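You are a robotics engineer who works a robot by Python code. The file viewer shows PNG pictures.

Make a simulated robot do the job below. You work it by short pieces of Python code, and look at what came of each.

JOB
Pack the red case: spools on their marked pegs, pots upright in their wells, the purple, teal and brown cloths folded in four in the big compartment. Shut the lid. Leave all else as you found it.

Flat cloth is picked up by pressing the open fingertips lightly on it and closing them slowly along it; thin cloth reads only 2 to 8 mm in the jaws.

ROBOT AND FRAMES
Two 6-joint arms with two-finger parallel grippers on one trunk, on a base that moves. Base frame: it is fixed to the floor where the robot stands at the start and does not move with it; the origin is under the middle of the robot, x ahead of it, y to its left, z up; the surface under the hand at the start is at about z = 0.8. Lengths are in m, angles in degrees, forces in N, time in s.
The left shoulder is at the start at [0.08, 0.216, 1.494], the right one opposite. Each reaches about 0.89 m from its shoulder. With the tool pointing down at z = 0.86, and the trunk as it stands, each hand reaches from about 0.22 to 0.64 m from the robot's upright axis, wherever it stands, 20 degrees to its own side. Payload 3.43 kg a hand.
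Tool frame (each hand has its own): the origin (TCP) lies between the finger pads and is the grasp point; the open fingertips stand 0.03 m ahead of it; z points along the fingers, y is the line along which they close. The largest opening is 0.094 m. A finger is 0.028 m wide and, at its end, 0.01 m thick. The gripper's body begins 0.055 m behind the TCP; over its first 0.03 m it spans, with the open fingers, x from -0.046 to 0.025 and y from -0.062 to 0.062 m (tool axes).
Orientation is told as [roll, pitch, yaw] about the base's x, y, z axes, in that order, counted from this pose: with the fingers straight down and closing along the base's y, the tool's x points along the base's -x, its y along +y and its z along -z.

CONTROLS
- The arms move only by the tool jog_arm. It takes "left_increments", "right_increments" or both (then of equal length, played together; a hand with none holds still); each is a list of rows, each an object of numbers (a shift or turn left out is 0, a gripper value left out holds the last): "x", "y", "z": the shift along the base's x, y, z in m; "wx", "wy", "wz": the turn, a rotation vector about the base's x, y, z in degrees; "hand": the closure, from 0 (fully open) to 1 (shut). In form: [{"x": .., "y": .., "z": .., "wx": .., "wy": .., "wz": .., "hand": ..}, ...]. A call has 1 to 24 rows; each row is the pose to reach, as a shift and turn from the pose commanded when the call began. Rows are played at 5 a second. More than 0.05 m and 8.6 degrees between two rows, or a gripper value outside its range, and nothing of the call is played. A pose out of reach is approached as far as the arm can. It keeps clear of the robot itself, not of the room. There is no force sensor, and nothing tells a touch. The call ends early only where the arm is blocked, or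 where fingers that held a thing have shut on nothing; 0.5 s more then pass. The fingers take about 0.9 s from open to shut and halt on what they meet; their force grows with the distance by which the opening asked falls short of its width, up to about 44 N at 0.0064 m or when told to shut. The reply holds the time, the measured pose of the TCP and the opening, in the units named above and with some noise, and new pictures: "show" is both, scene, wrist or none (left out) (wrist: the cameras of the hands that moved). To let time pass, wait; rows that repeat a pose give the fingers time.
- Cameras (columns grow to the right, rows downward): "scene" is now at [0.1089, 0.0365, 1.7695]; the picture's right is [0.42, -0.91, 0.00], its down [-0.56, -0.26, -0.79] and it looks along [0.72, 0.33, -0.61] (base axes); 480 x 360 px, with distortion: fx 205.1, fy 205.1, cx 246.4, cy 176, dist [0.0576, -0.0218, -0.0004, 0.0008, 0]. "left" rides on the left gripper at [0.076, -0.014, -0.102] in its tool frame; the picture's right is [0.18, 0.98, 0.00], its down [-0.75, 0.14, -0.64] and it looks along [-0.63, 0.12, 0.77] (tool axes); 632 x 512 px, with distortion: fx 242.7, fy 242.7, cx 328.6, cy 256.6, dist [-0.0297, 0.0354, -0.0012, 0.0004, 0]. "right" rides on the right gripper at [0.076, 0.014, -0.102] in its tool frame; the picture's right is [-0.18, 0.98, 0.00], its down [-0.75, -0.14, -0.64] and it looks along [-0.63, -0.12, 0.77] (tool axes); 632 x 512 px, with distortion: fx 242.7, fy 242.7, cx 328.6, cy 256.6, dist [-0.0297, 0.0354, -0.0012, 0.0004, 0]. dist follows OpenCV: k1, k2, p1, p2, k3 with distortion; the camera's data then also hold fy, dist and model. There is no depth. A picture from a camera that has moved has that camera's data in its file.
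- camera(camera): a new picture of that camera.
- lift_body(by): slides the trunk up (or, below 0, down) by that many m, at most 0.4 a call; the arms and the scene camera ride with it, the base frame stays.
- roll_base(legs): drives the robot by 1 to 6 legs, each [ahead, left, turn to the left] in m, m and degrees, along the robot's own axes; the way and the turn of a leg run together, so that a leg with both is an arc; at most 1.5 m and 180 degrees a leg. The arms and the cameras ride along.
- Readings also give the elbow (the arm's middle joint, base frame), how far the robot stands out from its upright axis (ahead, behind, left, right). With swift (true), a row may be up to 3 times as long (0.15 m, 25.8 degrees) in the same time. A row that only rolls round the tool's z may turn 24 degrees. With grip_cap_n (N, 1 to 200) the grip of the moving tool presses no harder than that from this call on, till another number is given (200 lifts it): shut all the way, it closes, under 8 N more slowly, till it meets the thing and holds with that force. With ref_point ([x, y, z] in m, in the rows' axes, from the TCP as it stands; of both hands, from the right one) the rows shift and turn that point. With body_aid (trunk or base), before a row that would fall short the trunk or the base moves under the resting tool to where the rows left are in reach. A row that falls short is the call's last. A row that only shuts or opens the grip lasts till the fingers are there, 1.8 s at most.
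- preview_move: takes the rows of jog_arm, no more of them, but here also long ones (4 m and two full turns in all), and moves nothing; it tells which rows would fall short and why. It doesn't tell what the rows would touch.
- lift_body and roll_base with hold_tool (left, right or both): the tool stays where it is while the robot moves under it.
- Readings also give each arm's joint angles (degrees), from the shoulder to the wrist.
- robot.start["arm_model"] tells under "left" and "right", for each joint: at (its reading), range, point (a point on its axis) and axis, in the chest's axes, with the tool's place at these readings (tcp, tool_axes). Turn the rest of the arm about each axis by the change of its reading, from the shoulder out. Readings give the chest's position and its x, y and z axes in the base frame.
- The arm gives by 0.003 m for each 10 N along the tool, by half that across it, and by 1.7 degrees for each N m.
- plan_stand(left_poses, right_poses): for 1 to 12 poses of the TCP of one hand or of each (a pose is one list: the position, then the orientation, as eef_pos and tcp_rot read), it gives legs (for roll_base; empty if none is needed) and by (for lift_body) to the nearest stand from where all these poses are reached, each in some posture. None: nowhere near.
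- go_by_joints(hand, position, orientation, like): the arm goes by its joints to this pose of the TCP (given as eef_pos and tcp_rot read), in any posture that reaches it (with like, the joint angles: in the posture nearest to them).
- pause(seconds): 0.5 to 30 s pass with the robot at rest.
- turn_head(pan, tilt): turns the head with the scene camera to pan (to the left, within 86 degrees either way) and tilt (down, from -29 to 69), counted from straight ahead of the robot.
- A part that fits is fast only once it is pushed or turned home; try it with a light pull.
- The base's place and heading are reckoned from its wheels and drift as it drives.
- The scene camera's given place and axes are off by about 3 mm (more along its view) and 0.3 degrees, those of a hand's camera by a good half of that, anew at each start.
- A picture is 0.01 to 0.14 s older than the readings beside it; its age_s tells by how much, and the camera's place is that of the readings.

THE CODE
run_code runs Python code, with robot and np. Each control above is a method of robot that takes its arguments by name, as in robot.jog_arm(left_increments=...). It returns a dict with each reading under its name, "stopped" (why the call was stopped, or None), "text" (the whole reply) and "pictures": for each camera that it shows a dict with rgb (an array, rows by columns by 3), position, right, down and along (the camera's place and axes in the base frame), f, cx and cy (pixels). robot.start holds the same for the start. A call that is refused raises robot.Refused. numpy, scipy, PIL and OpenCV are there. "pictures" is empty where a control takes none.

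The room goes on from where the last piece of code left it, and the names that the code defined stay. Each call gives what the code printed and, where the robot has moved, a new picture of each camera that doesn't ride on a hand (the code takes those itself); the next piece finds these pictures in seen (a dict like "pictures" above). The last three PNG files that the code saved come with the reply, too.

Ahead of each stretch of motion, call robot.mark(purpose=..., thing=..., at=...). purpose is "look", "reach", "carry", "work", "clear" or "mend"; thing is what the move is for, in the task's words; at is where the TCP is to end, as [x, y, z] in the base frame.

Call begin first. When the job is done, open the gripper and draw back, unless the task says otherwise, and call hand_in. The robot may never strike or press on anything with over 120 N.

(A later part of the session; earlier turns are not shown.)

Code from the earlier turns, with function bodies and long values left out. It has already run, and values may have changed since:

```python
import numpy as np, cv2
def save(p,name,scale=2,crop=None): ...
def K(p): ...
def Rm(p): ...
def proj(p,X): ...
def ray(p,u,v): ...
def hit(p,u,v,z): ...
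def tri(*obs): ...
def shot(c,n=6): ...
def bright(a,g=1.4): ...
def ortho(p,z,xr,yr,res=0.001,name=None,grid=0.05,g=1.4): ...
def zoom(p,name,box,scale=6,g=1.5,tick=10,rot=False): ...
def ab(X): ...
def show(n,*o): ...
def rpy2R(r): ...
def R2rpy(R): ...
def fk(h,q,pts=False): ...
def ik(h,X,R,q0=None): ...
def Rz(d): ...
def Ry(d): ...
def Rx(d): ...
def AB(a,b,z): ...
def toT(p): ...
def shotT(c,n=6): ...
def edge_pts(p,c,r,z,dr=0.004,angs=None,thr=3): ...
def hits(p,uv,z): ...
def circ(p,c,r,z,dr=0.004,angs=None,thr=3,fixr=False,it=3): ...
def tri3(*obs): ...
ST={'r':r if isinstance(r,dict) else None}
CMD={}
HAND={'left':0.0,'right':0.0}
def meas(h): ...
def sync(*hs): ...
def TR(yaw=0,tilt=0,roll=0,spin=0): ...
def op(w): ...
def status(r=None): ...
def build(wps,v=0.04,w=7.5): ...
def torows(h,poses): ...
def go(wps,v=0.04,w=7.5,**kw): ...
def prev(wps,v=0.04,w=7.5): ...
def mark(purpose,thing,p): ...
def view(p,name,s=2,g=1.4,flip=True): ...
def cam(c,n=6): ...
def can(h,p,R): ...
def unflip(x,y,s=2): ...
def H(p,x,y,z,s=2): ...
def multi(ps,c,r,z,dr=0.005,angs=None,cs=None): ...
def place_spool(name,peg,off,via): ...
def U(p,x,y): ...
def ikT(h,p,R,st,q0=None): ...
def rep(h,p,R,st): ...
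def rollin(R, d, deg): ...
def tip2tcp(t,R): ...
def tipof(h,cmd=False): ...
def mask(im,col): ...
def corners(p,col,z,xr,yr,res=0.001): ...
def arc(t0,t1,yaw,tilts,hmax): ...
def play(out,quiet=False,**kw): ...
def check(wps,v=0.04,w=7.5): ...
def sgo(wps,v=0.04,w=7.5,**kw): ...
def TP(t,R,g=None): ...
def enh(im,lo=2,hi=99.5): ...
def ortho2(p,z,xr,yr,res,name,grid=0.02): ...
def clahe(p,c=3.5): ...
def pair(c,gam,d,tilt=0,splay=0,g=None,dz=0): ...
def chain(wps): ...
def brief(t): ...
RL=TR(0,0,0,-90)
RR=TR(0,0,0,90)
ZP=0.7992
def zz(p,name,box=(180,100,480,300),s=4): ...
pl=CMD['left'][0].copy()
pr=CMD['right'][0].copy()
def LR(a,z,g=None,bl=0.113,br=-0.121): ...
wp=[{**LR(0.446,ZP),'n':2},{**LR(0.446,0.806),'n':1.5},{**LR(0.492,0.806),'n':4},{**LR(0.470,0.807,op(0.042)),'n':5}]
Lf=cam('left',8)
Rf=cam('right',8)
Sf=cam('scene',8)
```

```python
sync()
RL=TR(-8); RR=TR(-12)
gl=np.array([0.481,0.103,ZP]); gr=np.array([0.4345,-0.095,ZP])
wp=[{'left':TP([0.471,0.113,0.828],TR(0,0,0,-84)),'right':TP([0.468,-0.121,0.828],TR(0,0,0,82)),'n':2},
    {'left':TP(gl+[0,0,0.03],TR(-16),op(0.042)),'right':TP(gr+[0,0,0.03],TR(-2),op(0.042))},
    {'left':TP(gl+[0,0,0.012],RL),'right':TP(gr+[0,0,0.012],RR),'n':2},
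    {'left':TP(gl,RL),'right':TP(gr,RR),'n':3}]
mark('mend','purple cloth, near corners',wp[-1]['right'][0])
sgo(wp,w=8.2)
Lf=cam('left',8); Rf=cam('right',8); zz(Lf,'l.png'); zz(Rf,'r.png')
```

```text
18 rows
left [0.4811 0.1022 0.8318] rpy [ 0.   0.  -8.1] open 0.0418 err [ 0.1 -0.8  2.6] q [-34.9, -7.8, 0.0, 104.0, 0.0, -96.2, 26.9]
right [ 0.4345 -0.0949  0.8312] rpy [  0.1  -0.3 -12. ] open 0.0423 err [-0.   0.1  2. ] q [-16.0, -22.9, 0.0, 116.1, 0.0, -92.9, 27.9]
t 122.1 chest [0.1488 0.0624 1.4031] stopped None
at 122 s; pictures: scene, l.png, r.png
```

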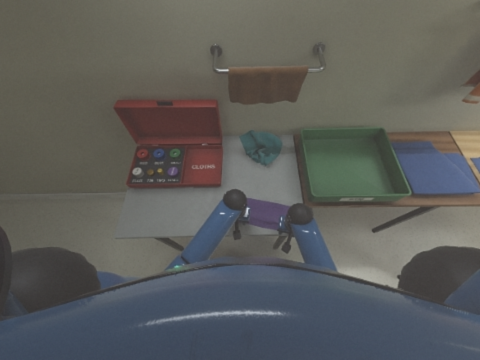

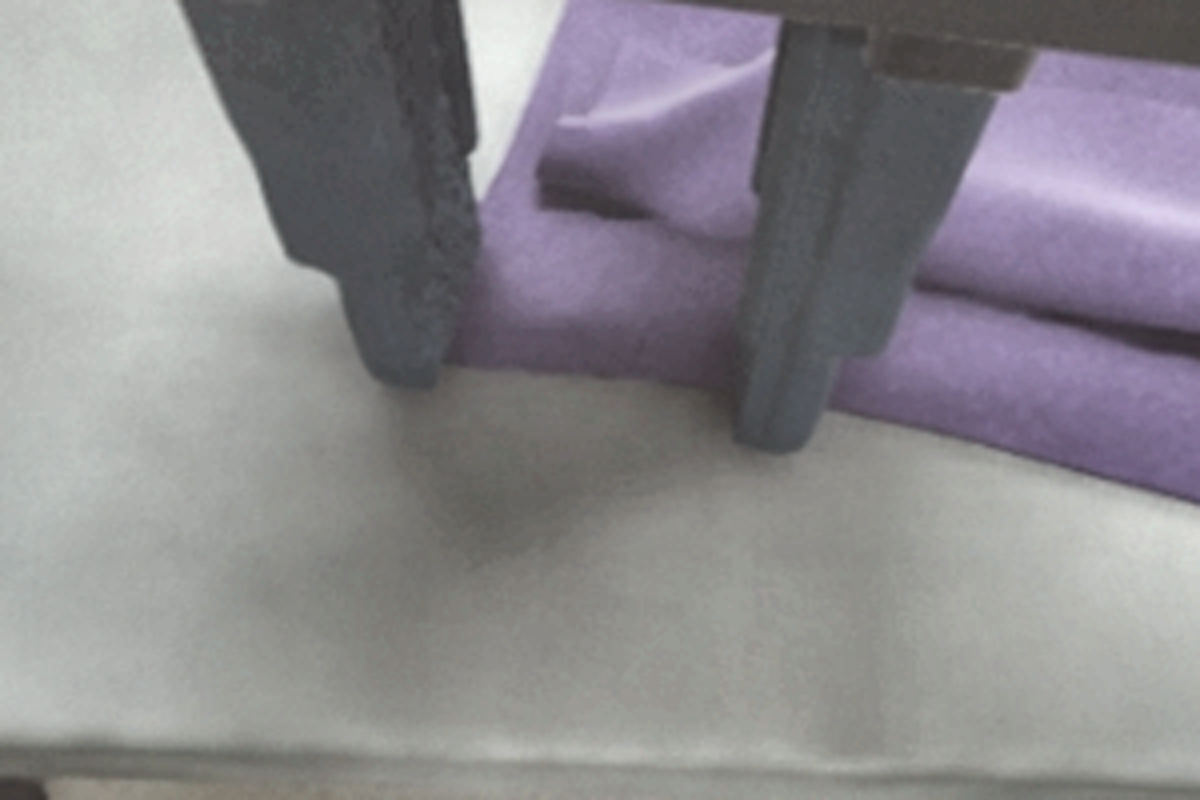

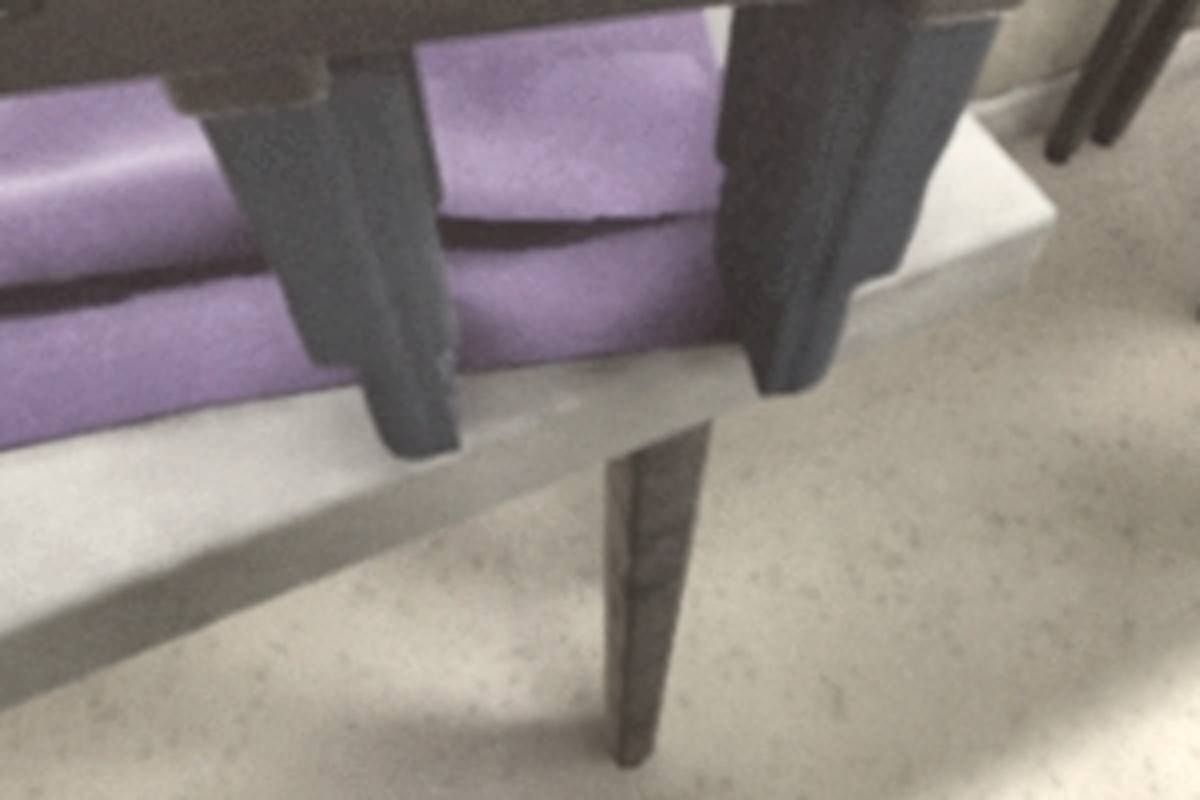

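```python
def pinch(shifts,n=8,quiet=False):
    """close slowly while each hand shifts by its vector; the closure leads the shift by a row"""
    out={}
    for h,s in shifts.items():
        p,R=CMD[h]; g0=HAND[h]; s=np.array(s,float)
        out[h]=[(p+s*np.clip((i+0.25)/(n+1),0,1) ,R,g0+(1-g0)*min(1,(i+1)/n)) for i in range(n+2)]
    return play(out,quiet=quiet)
tl_=Rz(-8)@np.array([0,1.,0]); tr_=Rz(-12)@np.array([0,1.,0])
pinch({'left':-0.017*tl_,'right':0.017*tr_})
Lf=cam('left',8); Rf=cam('right',8); zz(Lf,'l.png'); zz(Rf,'r.png')
```

```text
10 rows
left [0.4789 0.0866 0.8318] rpy [-0.1 -0.1 -7.8] open 0.0023 err [0.3 0.4 2.6] q [-37.4, -6.7, 0.0, 103.0, 0.1, -96.2, 29.7]
right [ 0.4382 -0.078   0.8312] rpy [  0.   -0.5 -12.2] open 0.0023 err [0.1 0.4 2. ] q [-20.1, -21.6, 0.0, 115.3, -0.2, -93.4, 32.3]
t 125.2 chest [0.1491 0.0624 1.4029] stopped None
at 125 s; pictures: scene, l.png, r.png
```

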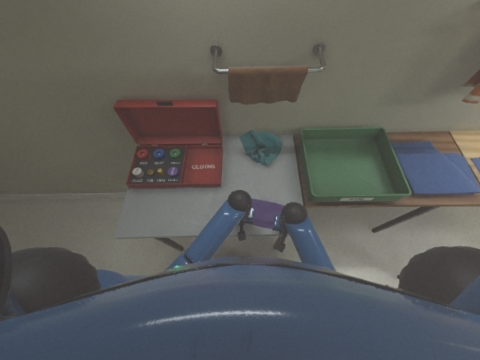

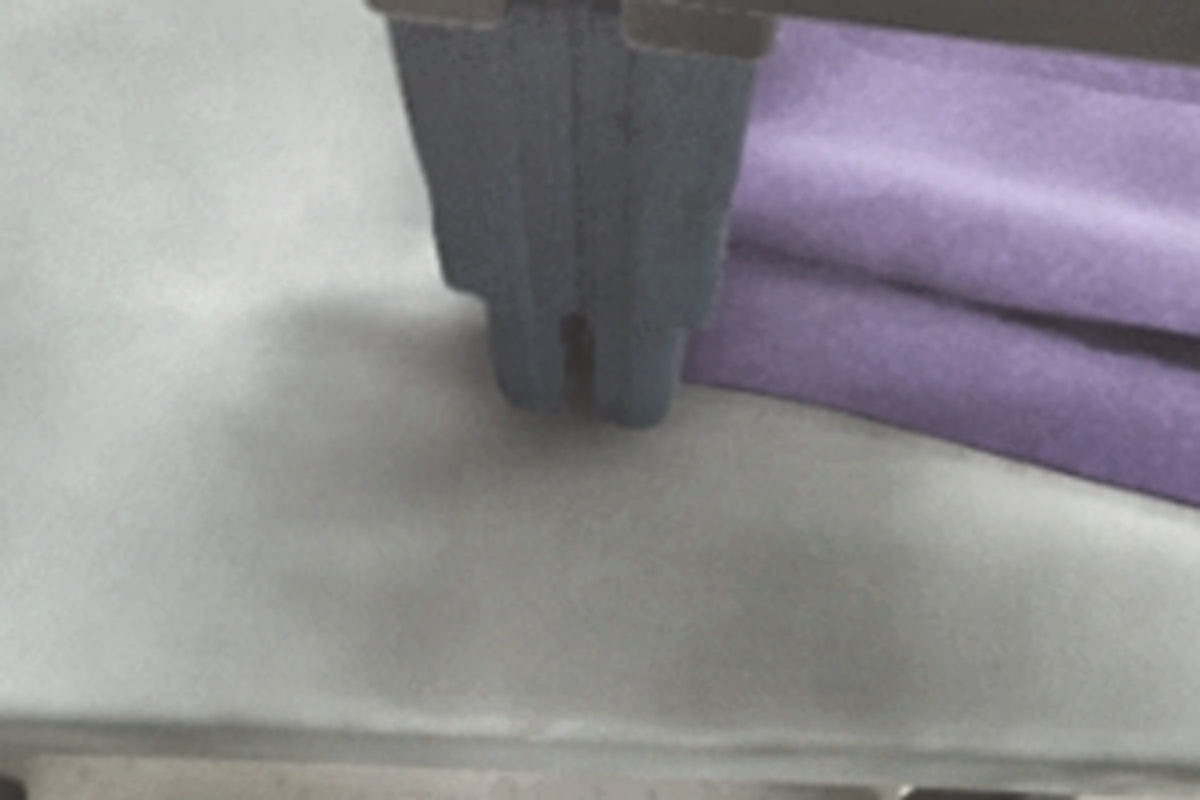

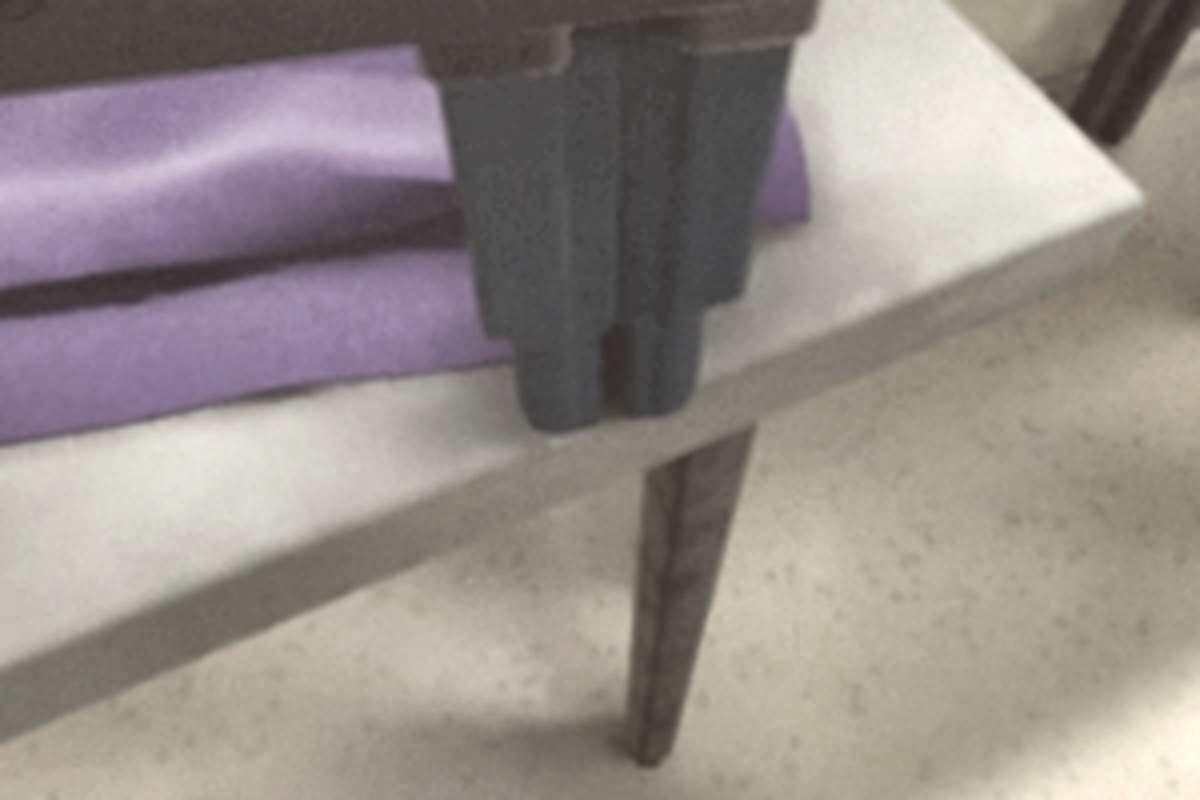

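```python
def pairA(c,gam,d,tilt=0,g=None,spinL=0,spinR=0,dz=0):
    c=np.array(c,float); t=Rz(gam)@np.array([0,1.,0])
    return {'left':TP(c+d*t+[0,0,dz],TR(gam,tilt,0,spinL),g),'right':TP(c-d*t-[0,0,dz],TR(gam,tilt,0,spinR),g)}
mark('mend','purple cloth: hang it out',[0.53,-0.11,1.11])
ST['r']=robot.lift_body(by=0.085); sync(); status()
D=0.0848
wp=[pairA([0.52,0.0,0.97],0,D,15),pairA([0.56,-0.02,1.05],12,D,28),pairA([0.55,-0.03,1.085],22,D,33)]
print(check(wp))
f=Rz(25)@np.array([1.,0,0]); E=np.array([0.55,-0.025,0])
print(chain(wp+[pairA(E-0.05*f+[0,0,1.07],25,D,33),pairA(E+[0,0,1.05],25,D,30),pairA(E+0.13*f+[0,0,0.93],25,D,15),pairA(E+0.02*f+[0,0,0.812],25,D,0)]))
```

```text
left [0.4787 0.0859 0.9136] rpy [-0.1  0.1 -7.9] open 0.0023 err [0. 0. 0.] q [-37.5, -6.7, 0.0, 102.4, 0.2, -95.8, 29.6]
right [ 0.4384 -0.0781  0.9138] rpy [  0.1  -0.3 -12.2] open 0.0023 err [0. 0. 0.] q [-20.0, -21.5, 0.0, 114.8, -0.1, -93.0, 32.2]
t 126.8 chest [0.1502 0.0622 1.4881] stopped None
PREVIEW 7 left hand would fall short: row 7 (row 7: the arm would meet the robot's body; short by 0.004 m and 1.0 degrees; no clear posture reaches the last pose from here; it does with the base -0.1 m ahead and 0.0 to the left; it does with the tool turned by [-10.0, -8.0, -8.0] degrees about the base axes; with body_aid the robot looks for a place from which the rows are in reach)
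False
left hand would fall short: row 4, 5 (row 4: the arm would meet the robot's body; short by 0.045 m and 3.0 degrees; another posture of the arm reaches the last pose; with body_aid the robot looks for a place from which the rows are in reach)
at 127 s; pictures: scene
```

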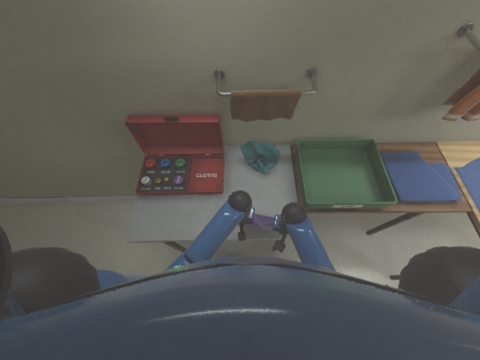

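```python
for g1,E,tl in [(18,[0.57,-0.005,0],30),(18,[0.57,-0.005,0],22),(22,[0.57,-0.015,0],25),(12,[0.575,0.0,0],28),(25,[0.565,-0.02,0],22)]:
    f=Rz(g1)@np.array([1.,0,0]); E=np.array(E)
    seq=[pairA([0.52,0.0,0.97],0,D,15),pairA(E-0.02*f+[0,0,1.08],g1,D,tl),pairA(E-0.03*f+[0,0,1.07],g1,D,tl),pairA(E+[0,0,1.05],g1,D,tl),pairA(E+0.13*f+[0,0,0.93],g1,D,15),pairA(E+0.02*f+[0,0,0.812],g1,D,0)]
    print(g1,E,tl,brief(chain(seq)))
```

```text
18 [ 0.57  -0.005  0.   ] 30 OK
18 [ 0.57  -0.005  0.   ] 22 [('left hand', 'row 2, 3 ', 'joint 5 at its end (1 is at the shoulder)')]
22 [ 0.57  -0.015  0.   ] 25 [('left hand', 'row 2, 3 ', 'joint 5 at its end (1 is at the shoulder)')]
12 [0.575 0.    0.   ] 28 OK
25 [ 0.565 -0.02   0.   ] 22 [('left hand', 'row 2, 3 ', 'joint 5 at its end (1 is at the shoulder)')]
at 127 s; pictures: scene
```

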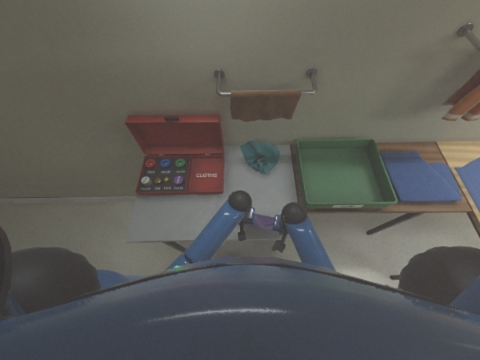

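```python
g1=18; E=np.array([0.57,-0.005,0]); f=Rz(g1)@np.array([1.,0,0])
wp=[pairA([0.52,0.0,0.97],2,D,14),pairA(E-0.02*f+[0,0,1.05],12,D,26),pairA(E-0.02*f+[0,0,1.08],g1,D,30)]
sgo(wp,v=0.025)
Lg=cam('left',6); Rg=cam('right',6); Sg=cam('scene',8); view(Lg,'l.png'); view(Rg,'r.png'); zoom(Sg,'s.png',(180,130,340,270),7)
```

```text
10 rows
left [0.5104 0.0645 1.106 ] rpy [  0.2 -29.9  18.1] open 0.0023 err [-0.2 -0.3  0. ] q [-53.2, -1.3, 0.0, 127.7, -30.9, -112.9, 55.7]
right [ 0.5625 -0.097   1.1064] rpy [  0.  -30.   18.2] open 0.0023 err [-0.4 -0.6  0.4] q [-6.0, -12.4, 0.0, 138.6, 6.1, -96.7, -9.9]
t 129.8 chest [0.1502 0.0619 1.4881] stopped None
at 130 s; pictures: scene, l.png, r.png, s.png
```

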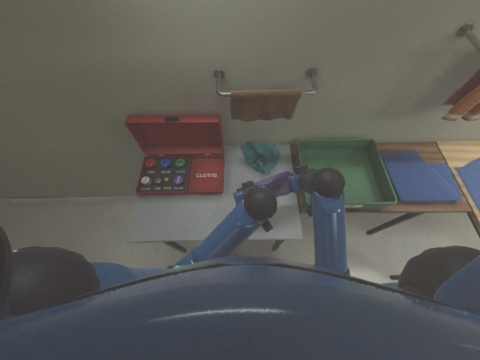

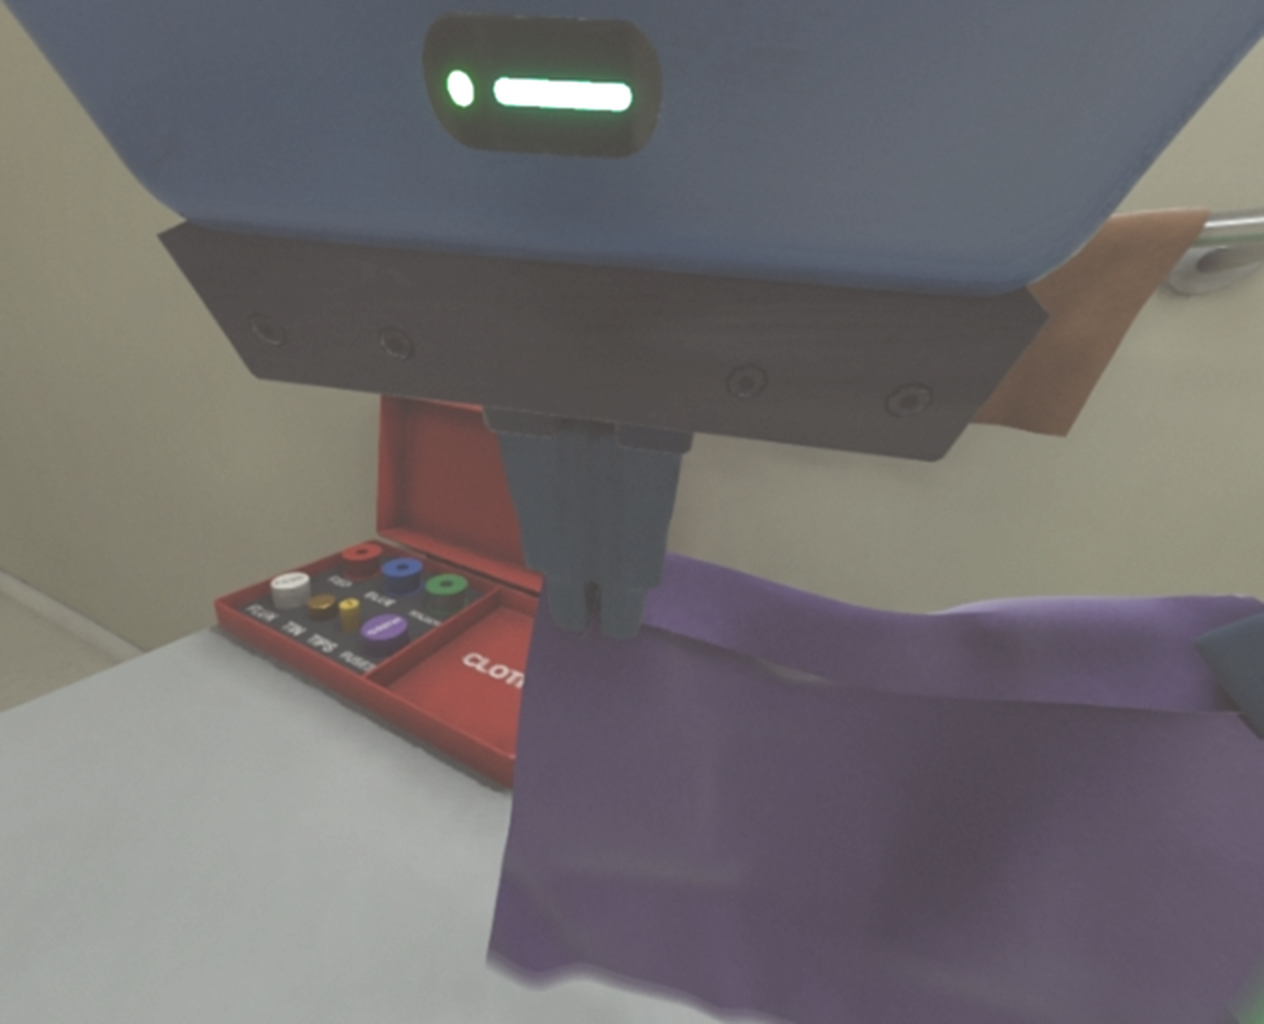

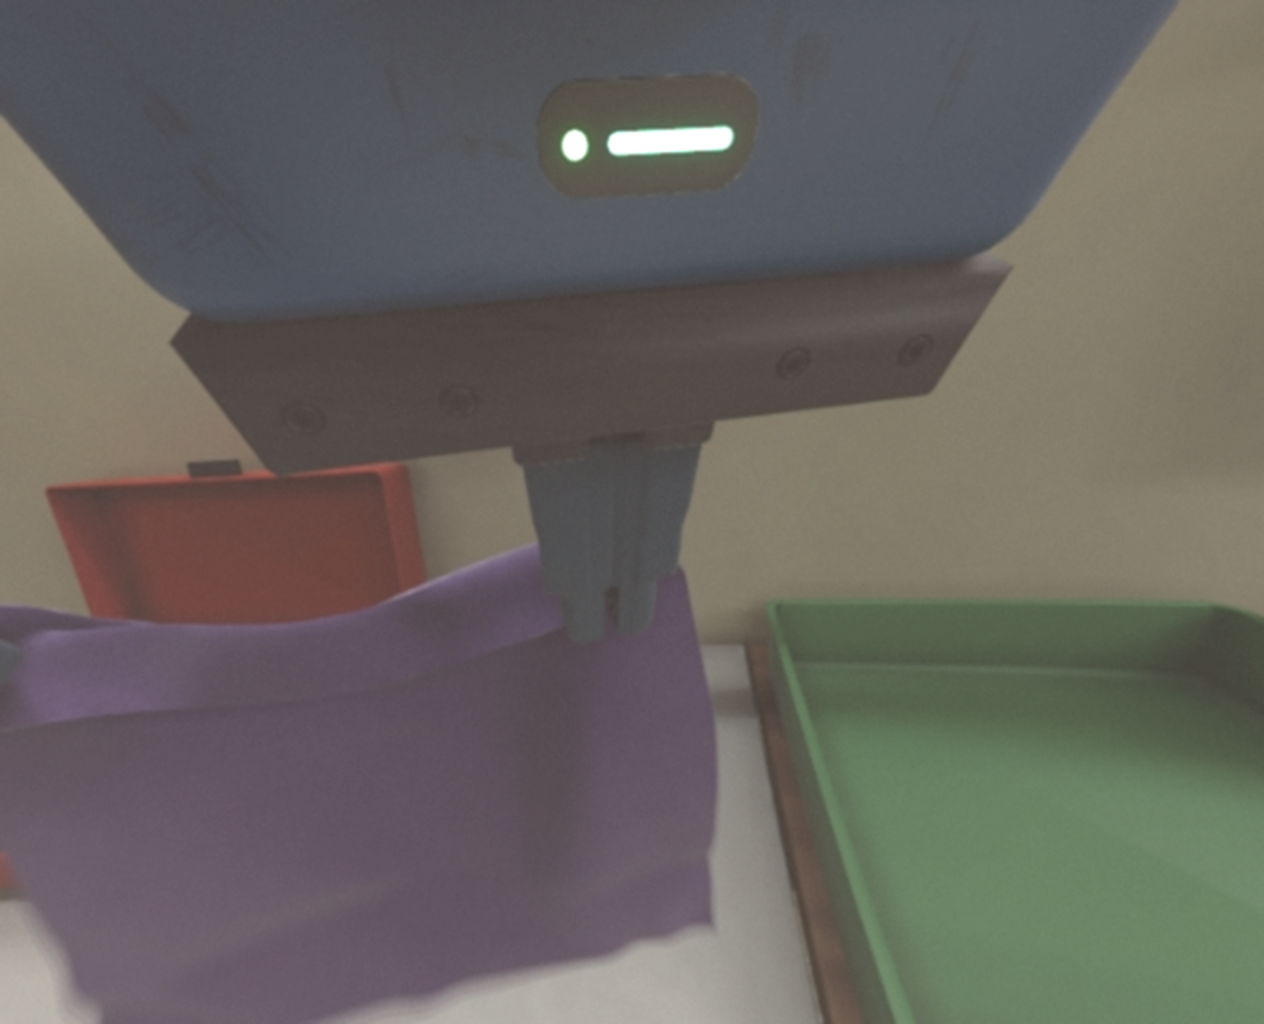

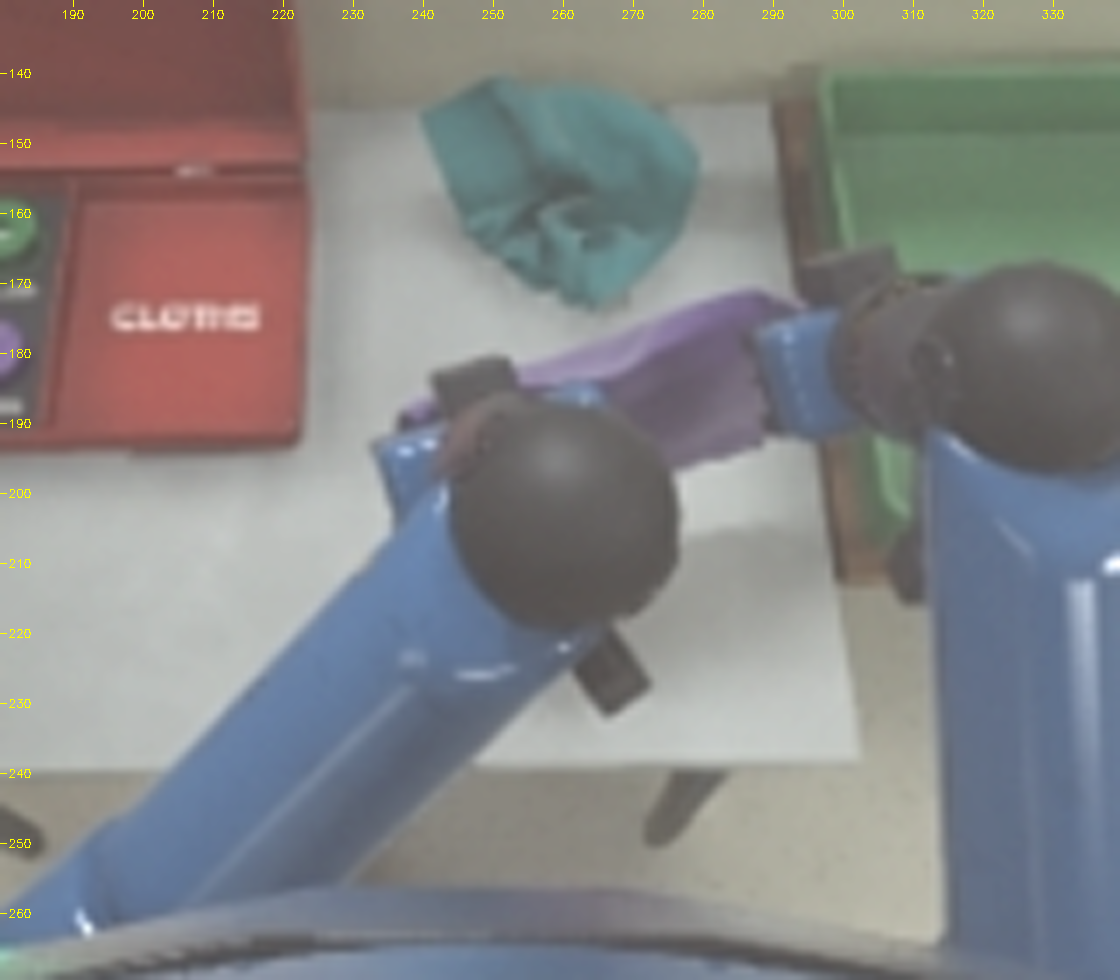

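```python
import time
time.sleep(1.0)
Lg=cam('left',4); Rg=cam('right',4); Sg=cam('scene',6)
view(clahe(Lg,3),'l.png',g=1.2); view(clahe(Rg,3),'r.png',g=1.2); zoom(clahe(Sg,2),'s.png',(230,160,310,215),13,g=1.2)
```

```text
at 132 s; pictures: l.png, r.png, s.png
```

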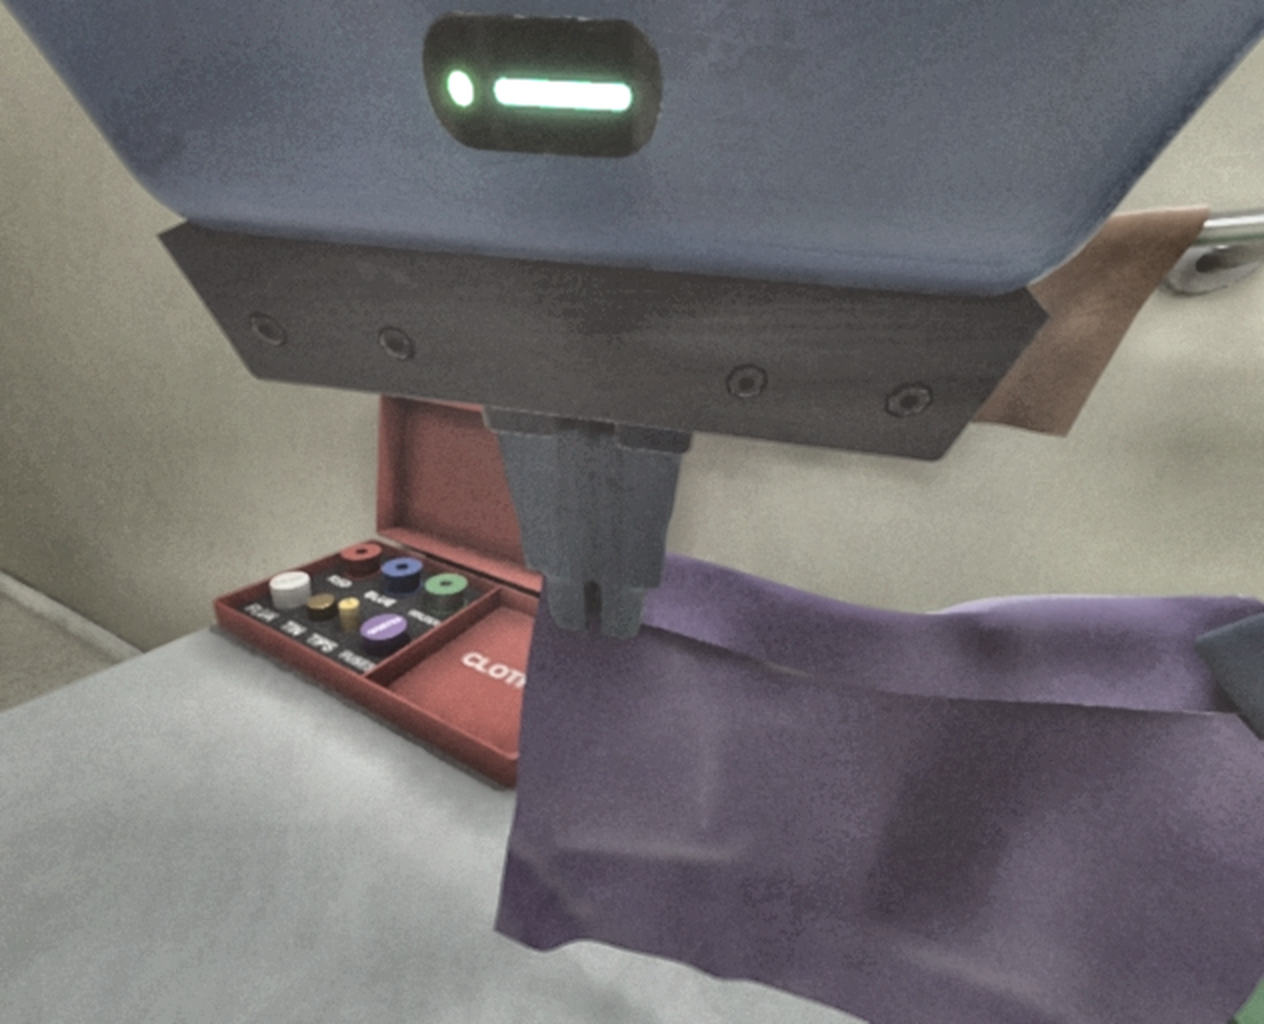

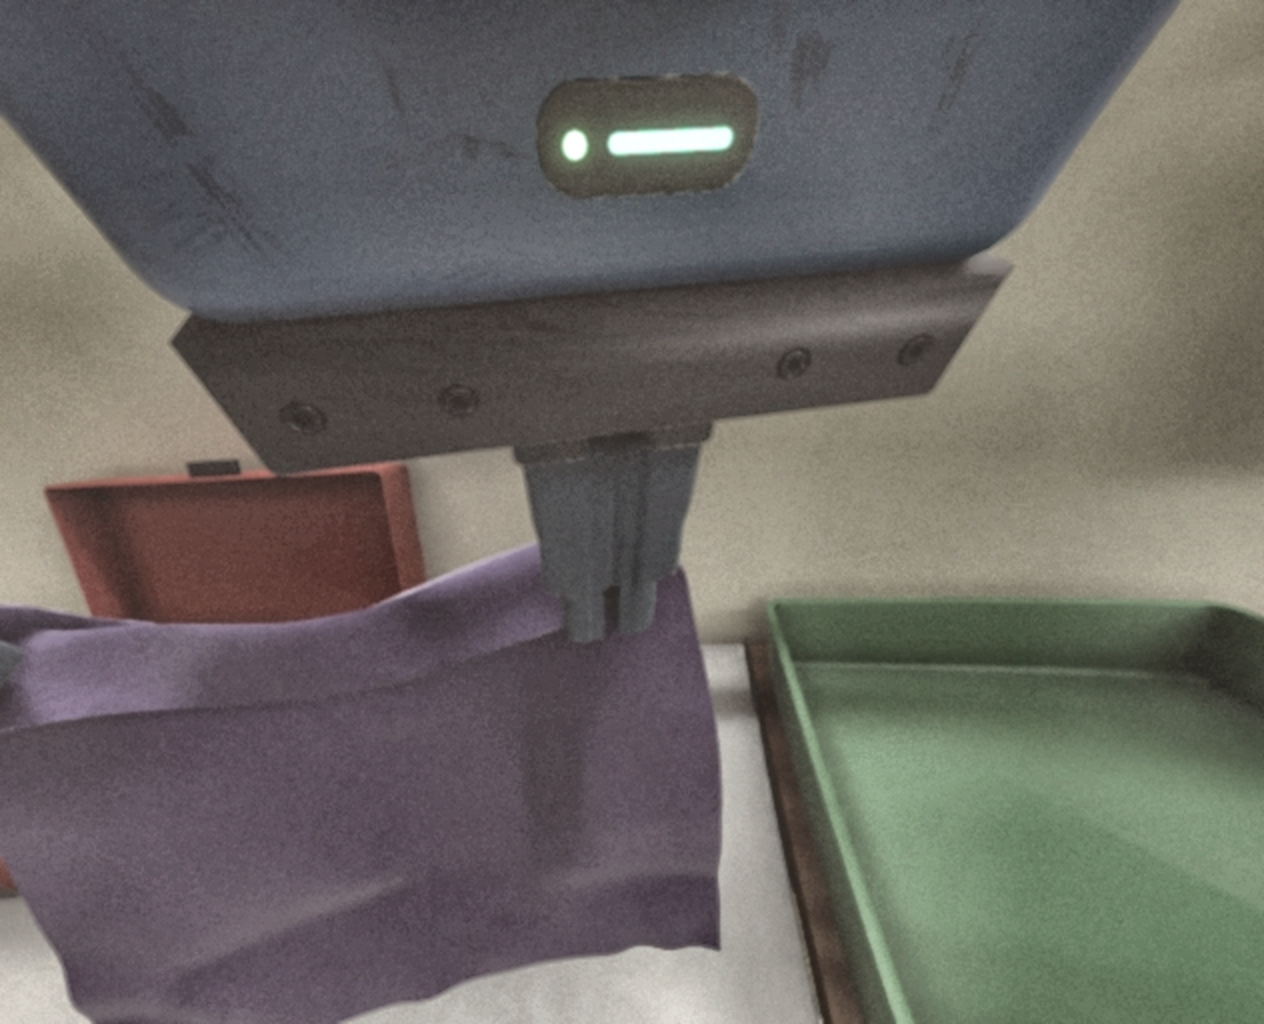

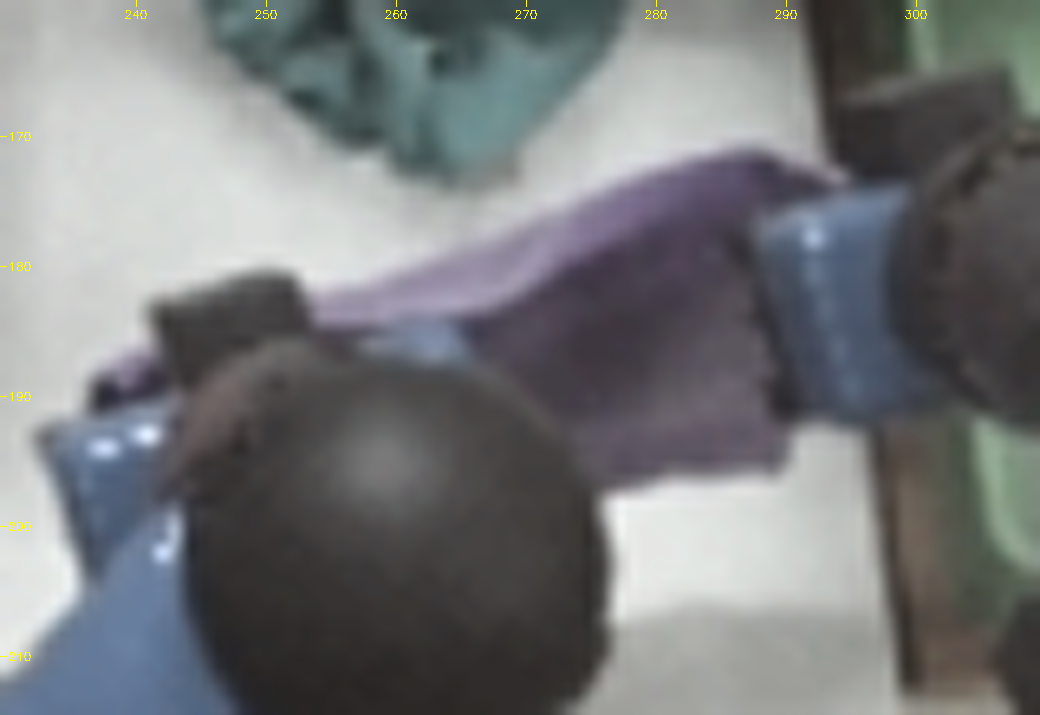

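```python
print(tri(U(Rg,718,947),(Sg,289.5,195.3)))
def hitplane(p,u,v,P0,n):
    d=ray(p,u,v); return p['position']+d*((P0-p['position'])@n)/(d@n)
c=(tipof('left')+tipof('right'))/2; print(c)
for o in (0.0,0.015,0.03):
    print(o,'BL',hitplane(*U(Lg,496,930),c+o*f,f),'BR',hitplane(*U(Rg,718,947),c+o*f,f),'flap edge',hitplane(*U(Lg,950,700),c+(o-0.015)*f,f),'top',hitplane(*U(Lg,900,615),c+o*f,f))
```

```text
(array([ 0.5919, -0.1275,  0.8855]), [0.0038434797569829107, 0.0038434797569829545])
[ 0.5507 -0.0115  1.0802]
0.0 BL [0.5142 0.1006 0.8998] BR [ 0.5878 -0.1258  0.886 ] flap edge [ 0.5399 -0.0271  1.073 ] top [ 0.5509 -0.0122  1.0876]
0.015 BL [0.5268 0.1104 0.8706] BR [ 0.6038 -0.1264  0.8555] flap edge [ 0.5574 -0.0324  1.0623] top [ 0.5676 -0.0152  1.0798]
0.03 BL [0.5394 0.1203 0.8413] BR [ 0.6197 -0.127   0.825 ] flap edge [ 0.5749 -0.0377  1.0515] top [ 0.5844 -0.0182  1.0719]
at 132 s; pictures: none, as the robot has not moved
```

```python
def S_(s,z,tl): return pairA(E+s*f+[0,0,z],g1,D,tl)
wp=[S_(-0.025,1.015,27),S_(0.0,0.992,25),S_(0.055,0.938,19),S_(0.108,0.885,12)]
mark('work','purple cloth: lay the lower half',wp[-1]['right'][0])
sgo(wp,v=0.018)
Lg=cam('left',6); Rg=cam('right',6); Sg=cam('scene',6)
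view(clahe(Lg,2),'l.png',g=1.2); view(clahe(Rg,2),'r.png',g=1.2); ortho(Sg,0.803,(0.42,0.8),(-0.2,0.22),0.0004,'s.png',grid=0.02);
```

```text
15 rows
left [0.6398 0.1072 0.9148] rpy [  0.1 -11.9  17.8] open 0.0023 err [-0.8  0.1  0.5] q [-26.4, 9.0, 0.0, 84.0, -8.4, -84.5, 44.4]
right [ 0.6925 -0.0546  0.9152] rpy [  0.1 -12.   18.2] open 0.0023 err [-0.5 -0.4  0.9] q [-11.5, 12.0, 0.0, 80.0, 1.5, -80.2, -6.9]
t 136.2 chest [0.1505 0.0622 1.4881] stopped None
at 136 s; pictures: scene, l.png, r.png, s.png
```

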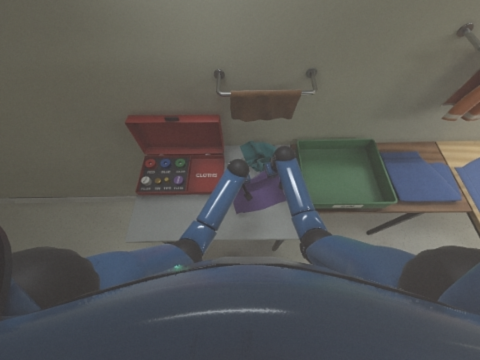

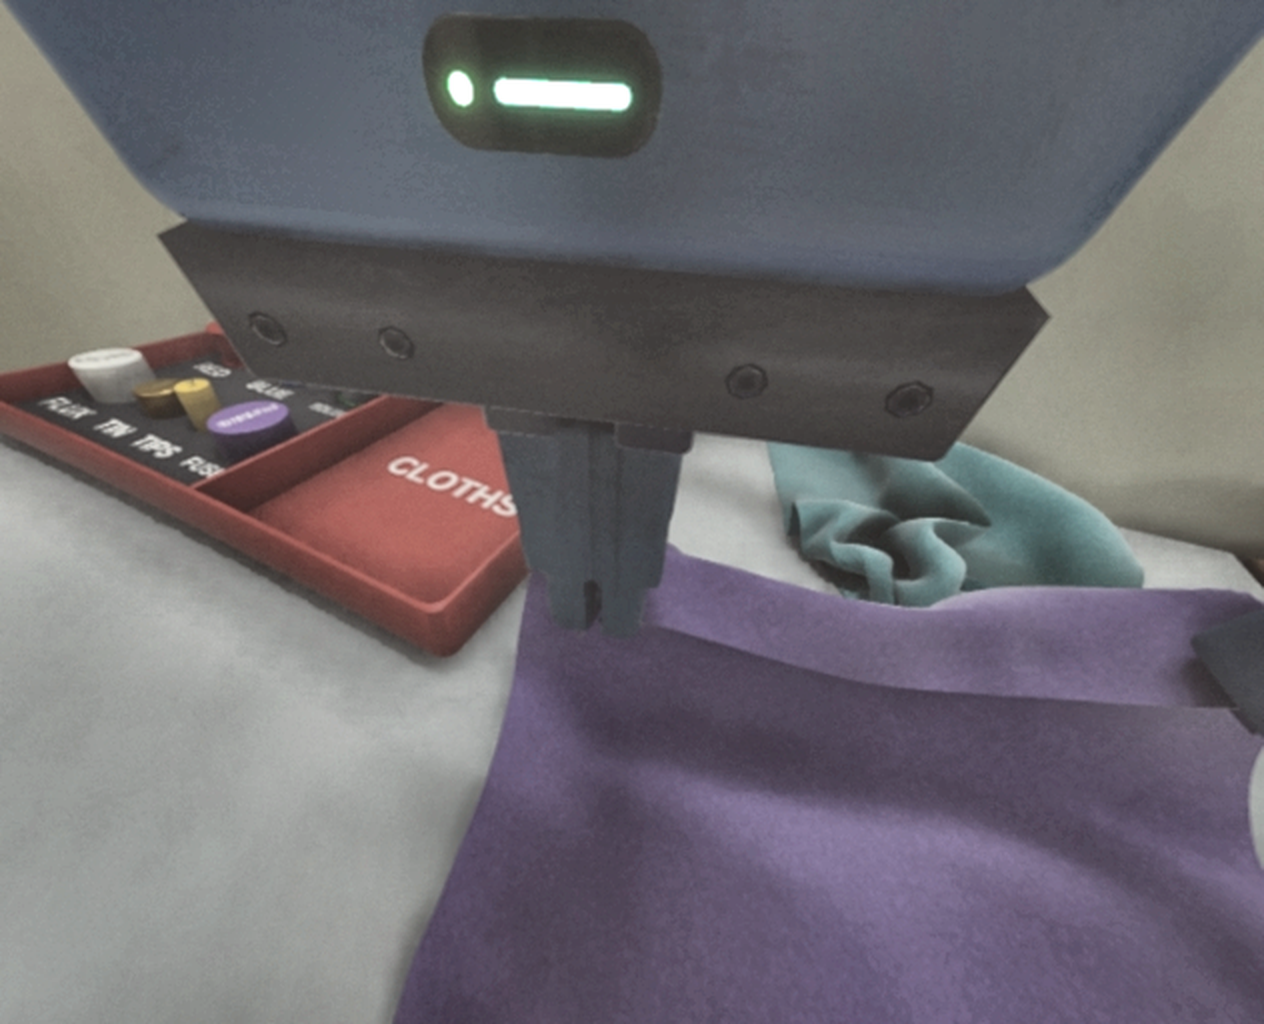

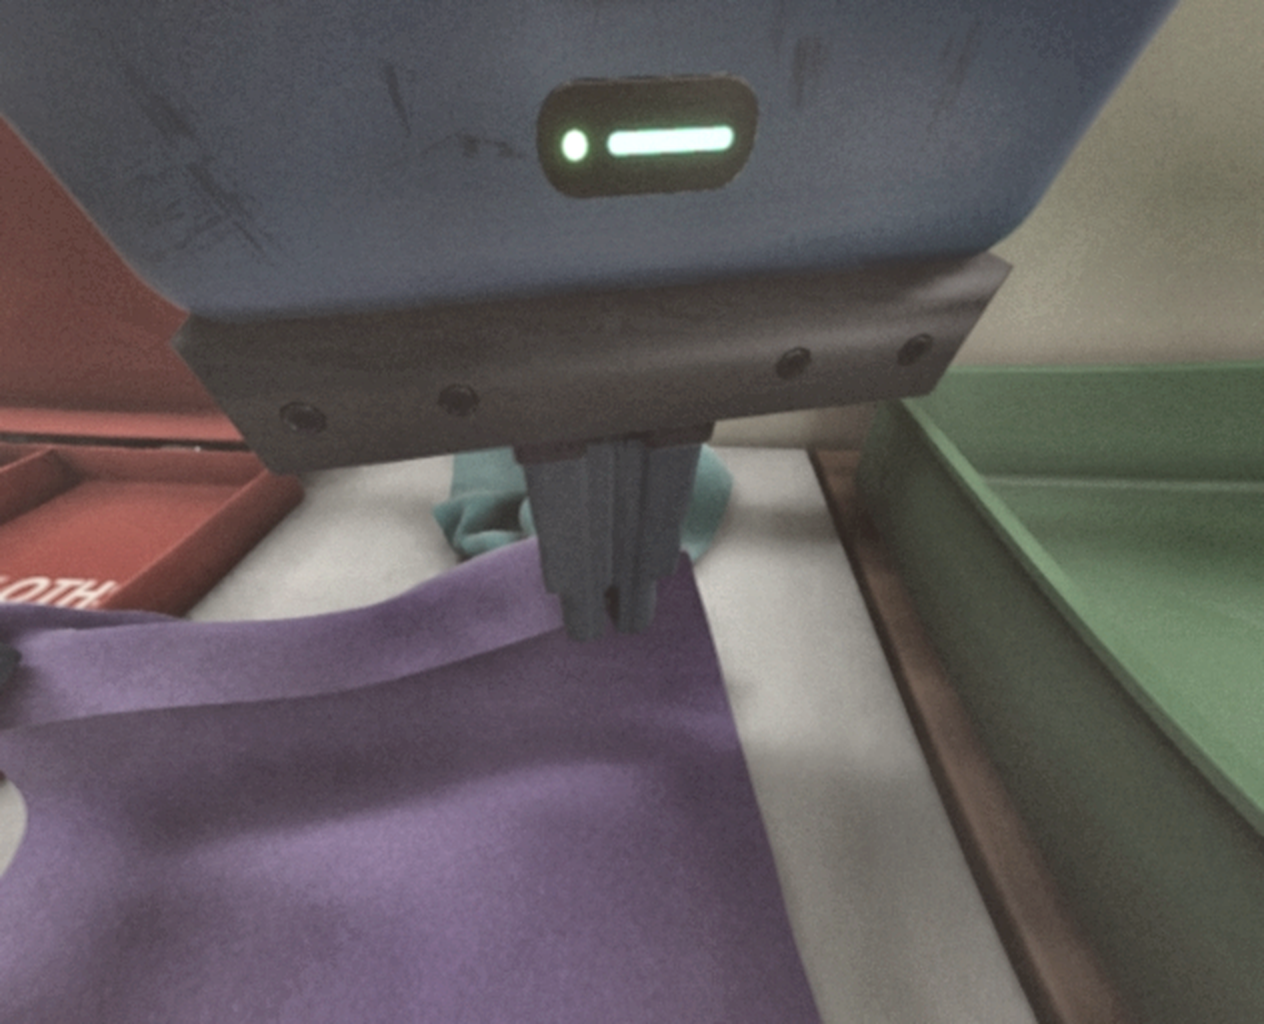

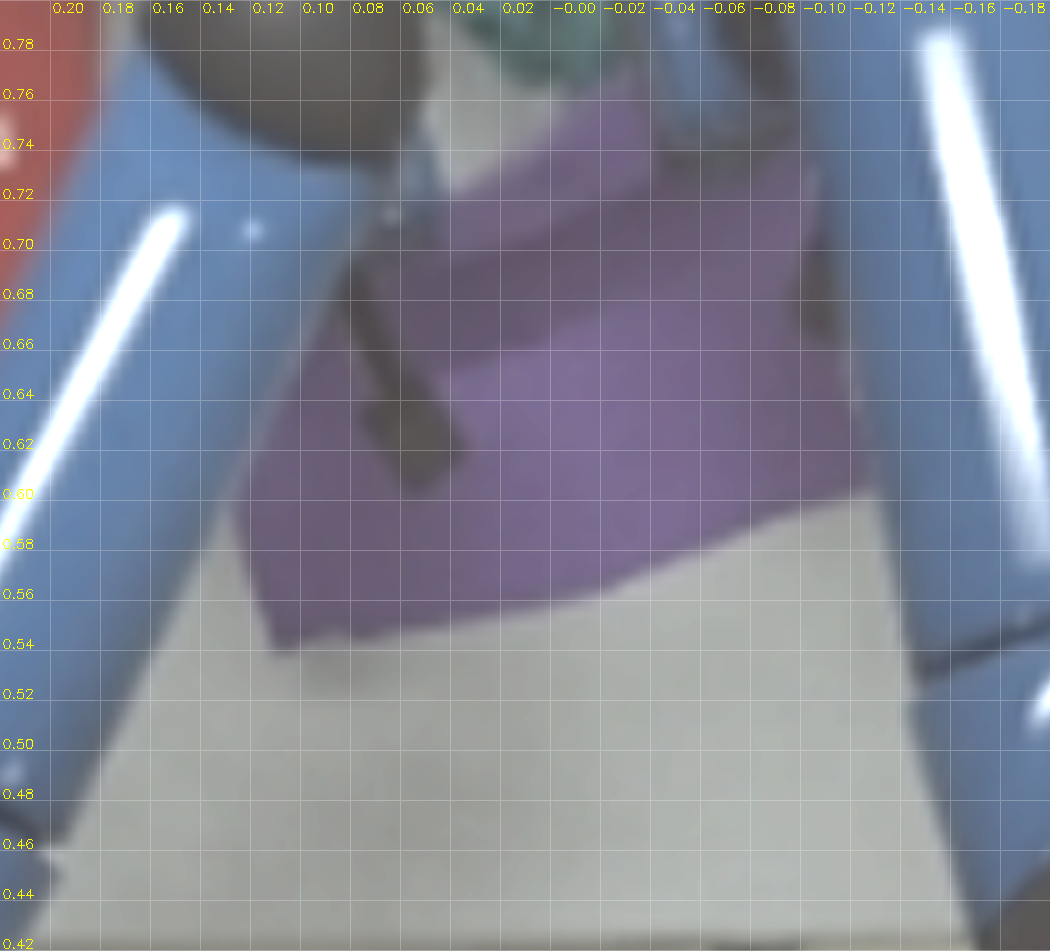

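```python
tt=Rz(g1)@np.array([0,1.,0])
def st_(X): return np.round([(X-E)@f,(X-E)@tt],4)
print([st_(x) for x in (H(Lg,395,1020,0.8035),H(Lg,450,880,0.8035),H(Rg,820,1015,0.803),H(Rg,780,890,0.803))])
D=0.0865
def S_(s,z,tl,t=0,gam=None): return pairA(E+s*f+t*tt+[0,0,z],g1 if gam is None else gam,D,tl)
wp=[S_(0.075,0.866,6,-0.001),S_(0.042,0.846,0,-0.002,17),S_(0.012,0.826,-5,-0.003,16.5)]
mark('work','purple cloth: first fold',wp[-1]['right'][0])
sgo(wp,v=0.014)
Lg=cam('left',6); Rg=cam('right',6); Sg=cam('scene',6)
view(clahe(Lg,2),'l.png',g=1.2); view(clahe(Rg,2),'r.png',g=1.2); ortho(Sg,0.806,(0.42,0.8),(-0.2,0.22),0.0004,'s.png',grid=0.02);
```

```text
[array([0.0161, 0.1239]), array([0.0464, 0.1227]), array([ 0.0156, -0.1263]), array([ 0.042 , -0.1283])]
8 rows
left [0.5596 0.0796 0.8566] rpy [ 0.1  4.9 16.4] open 0.0023 err [-0.6  0.1  0.7] q [-29.2, 7.7, 0.0, 75.8, 3.4, -87.0, 45.4]
right [ 0.6087 -0.0871  0.8568] rpy [ 0.1  5.2 16.7] open 0.0023 err [-0.7 -0.8  0.9] q [-10.2, 8.8, 0.0, 74.4, -0.5, -88.4, -6.4]
t 138.4 chest [0.1506 0.0621 1.4881] stopped None
at 138 s; pictures: scene, l.png, r.png, s.png
```

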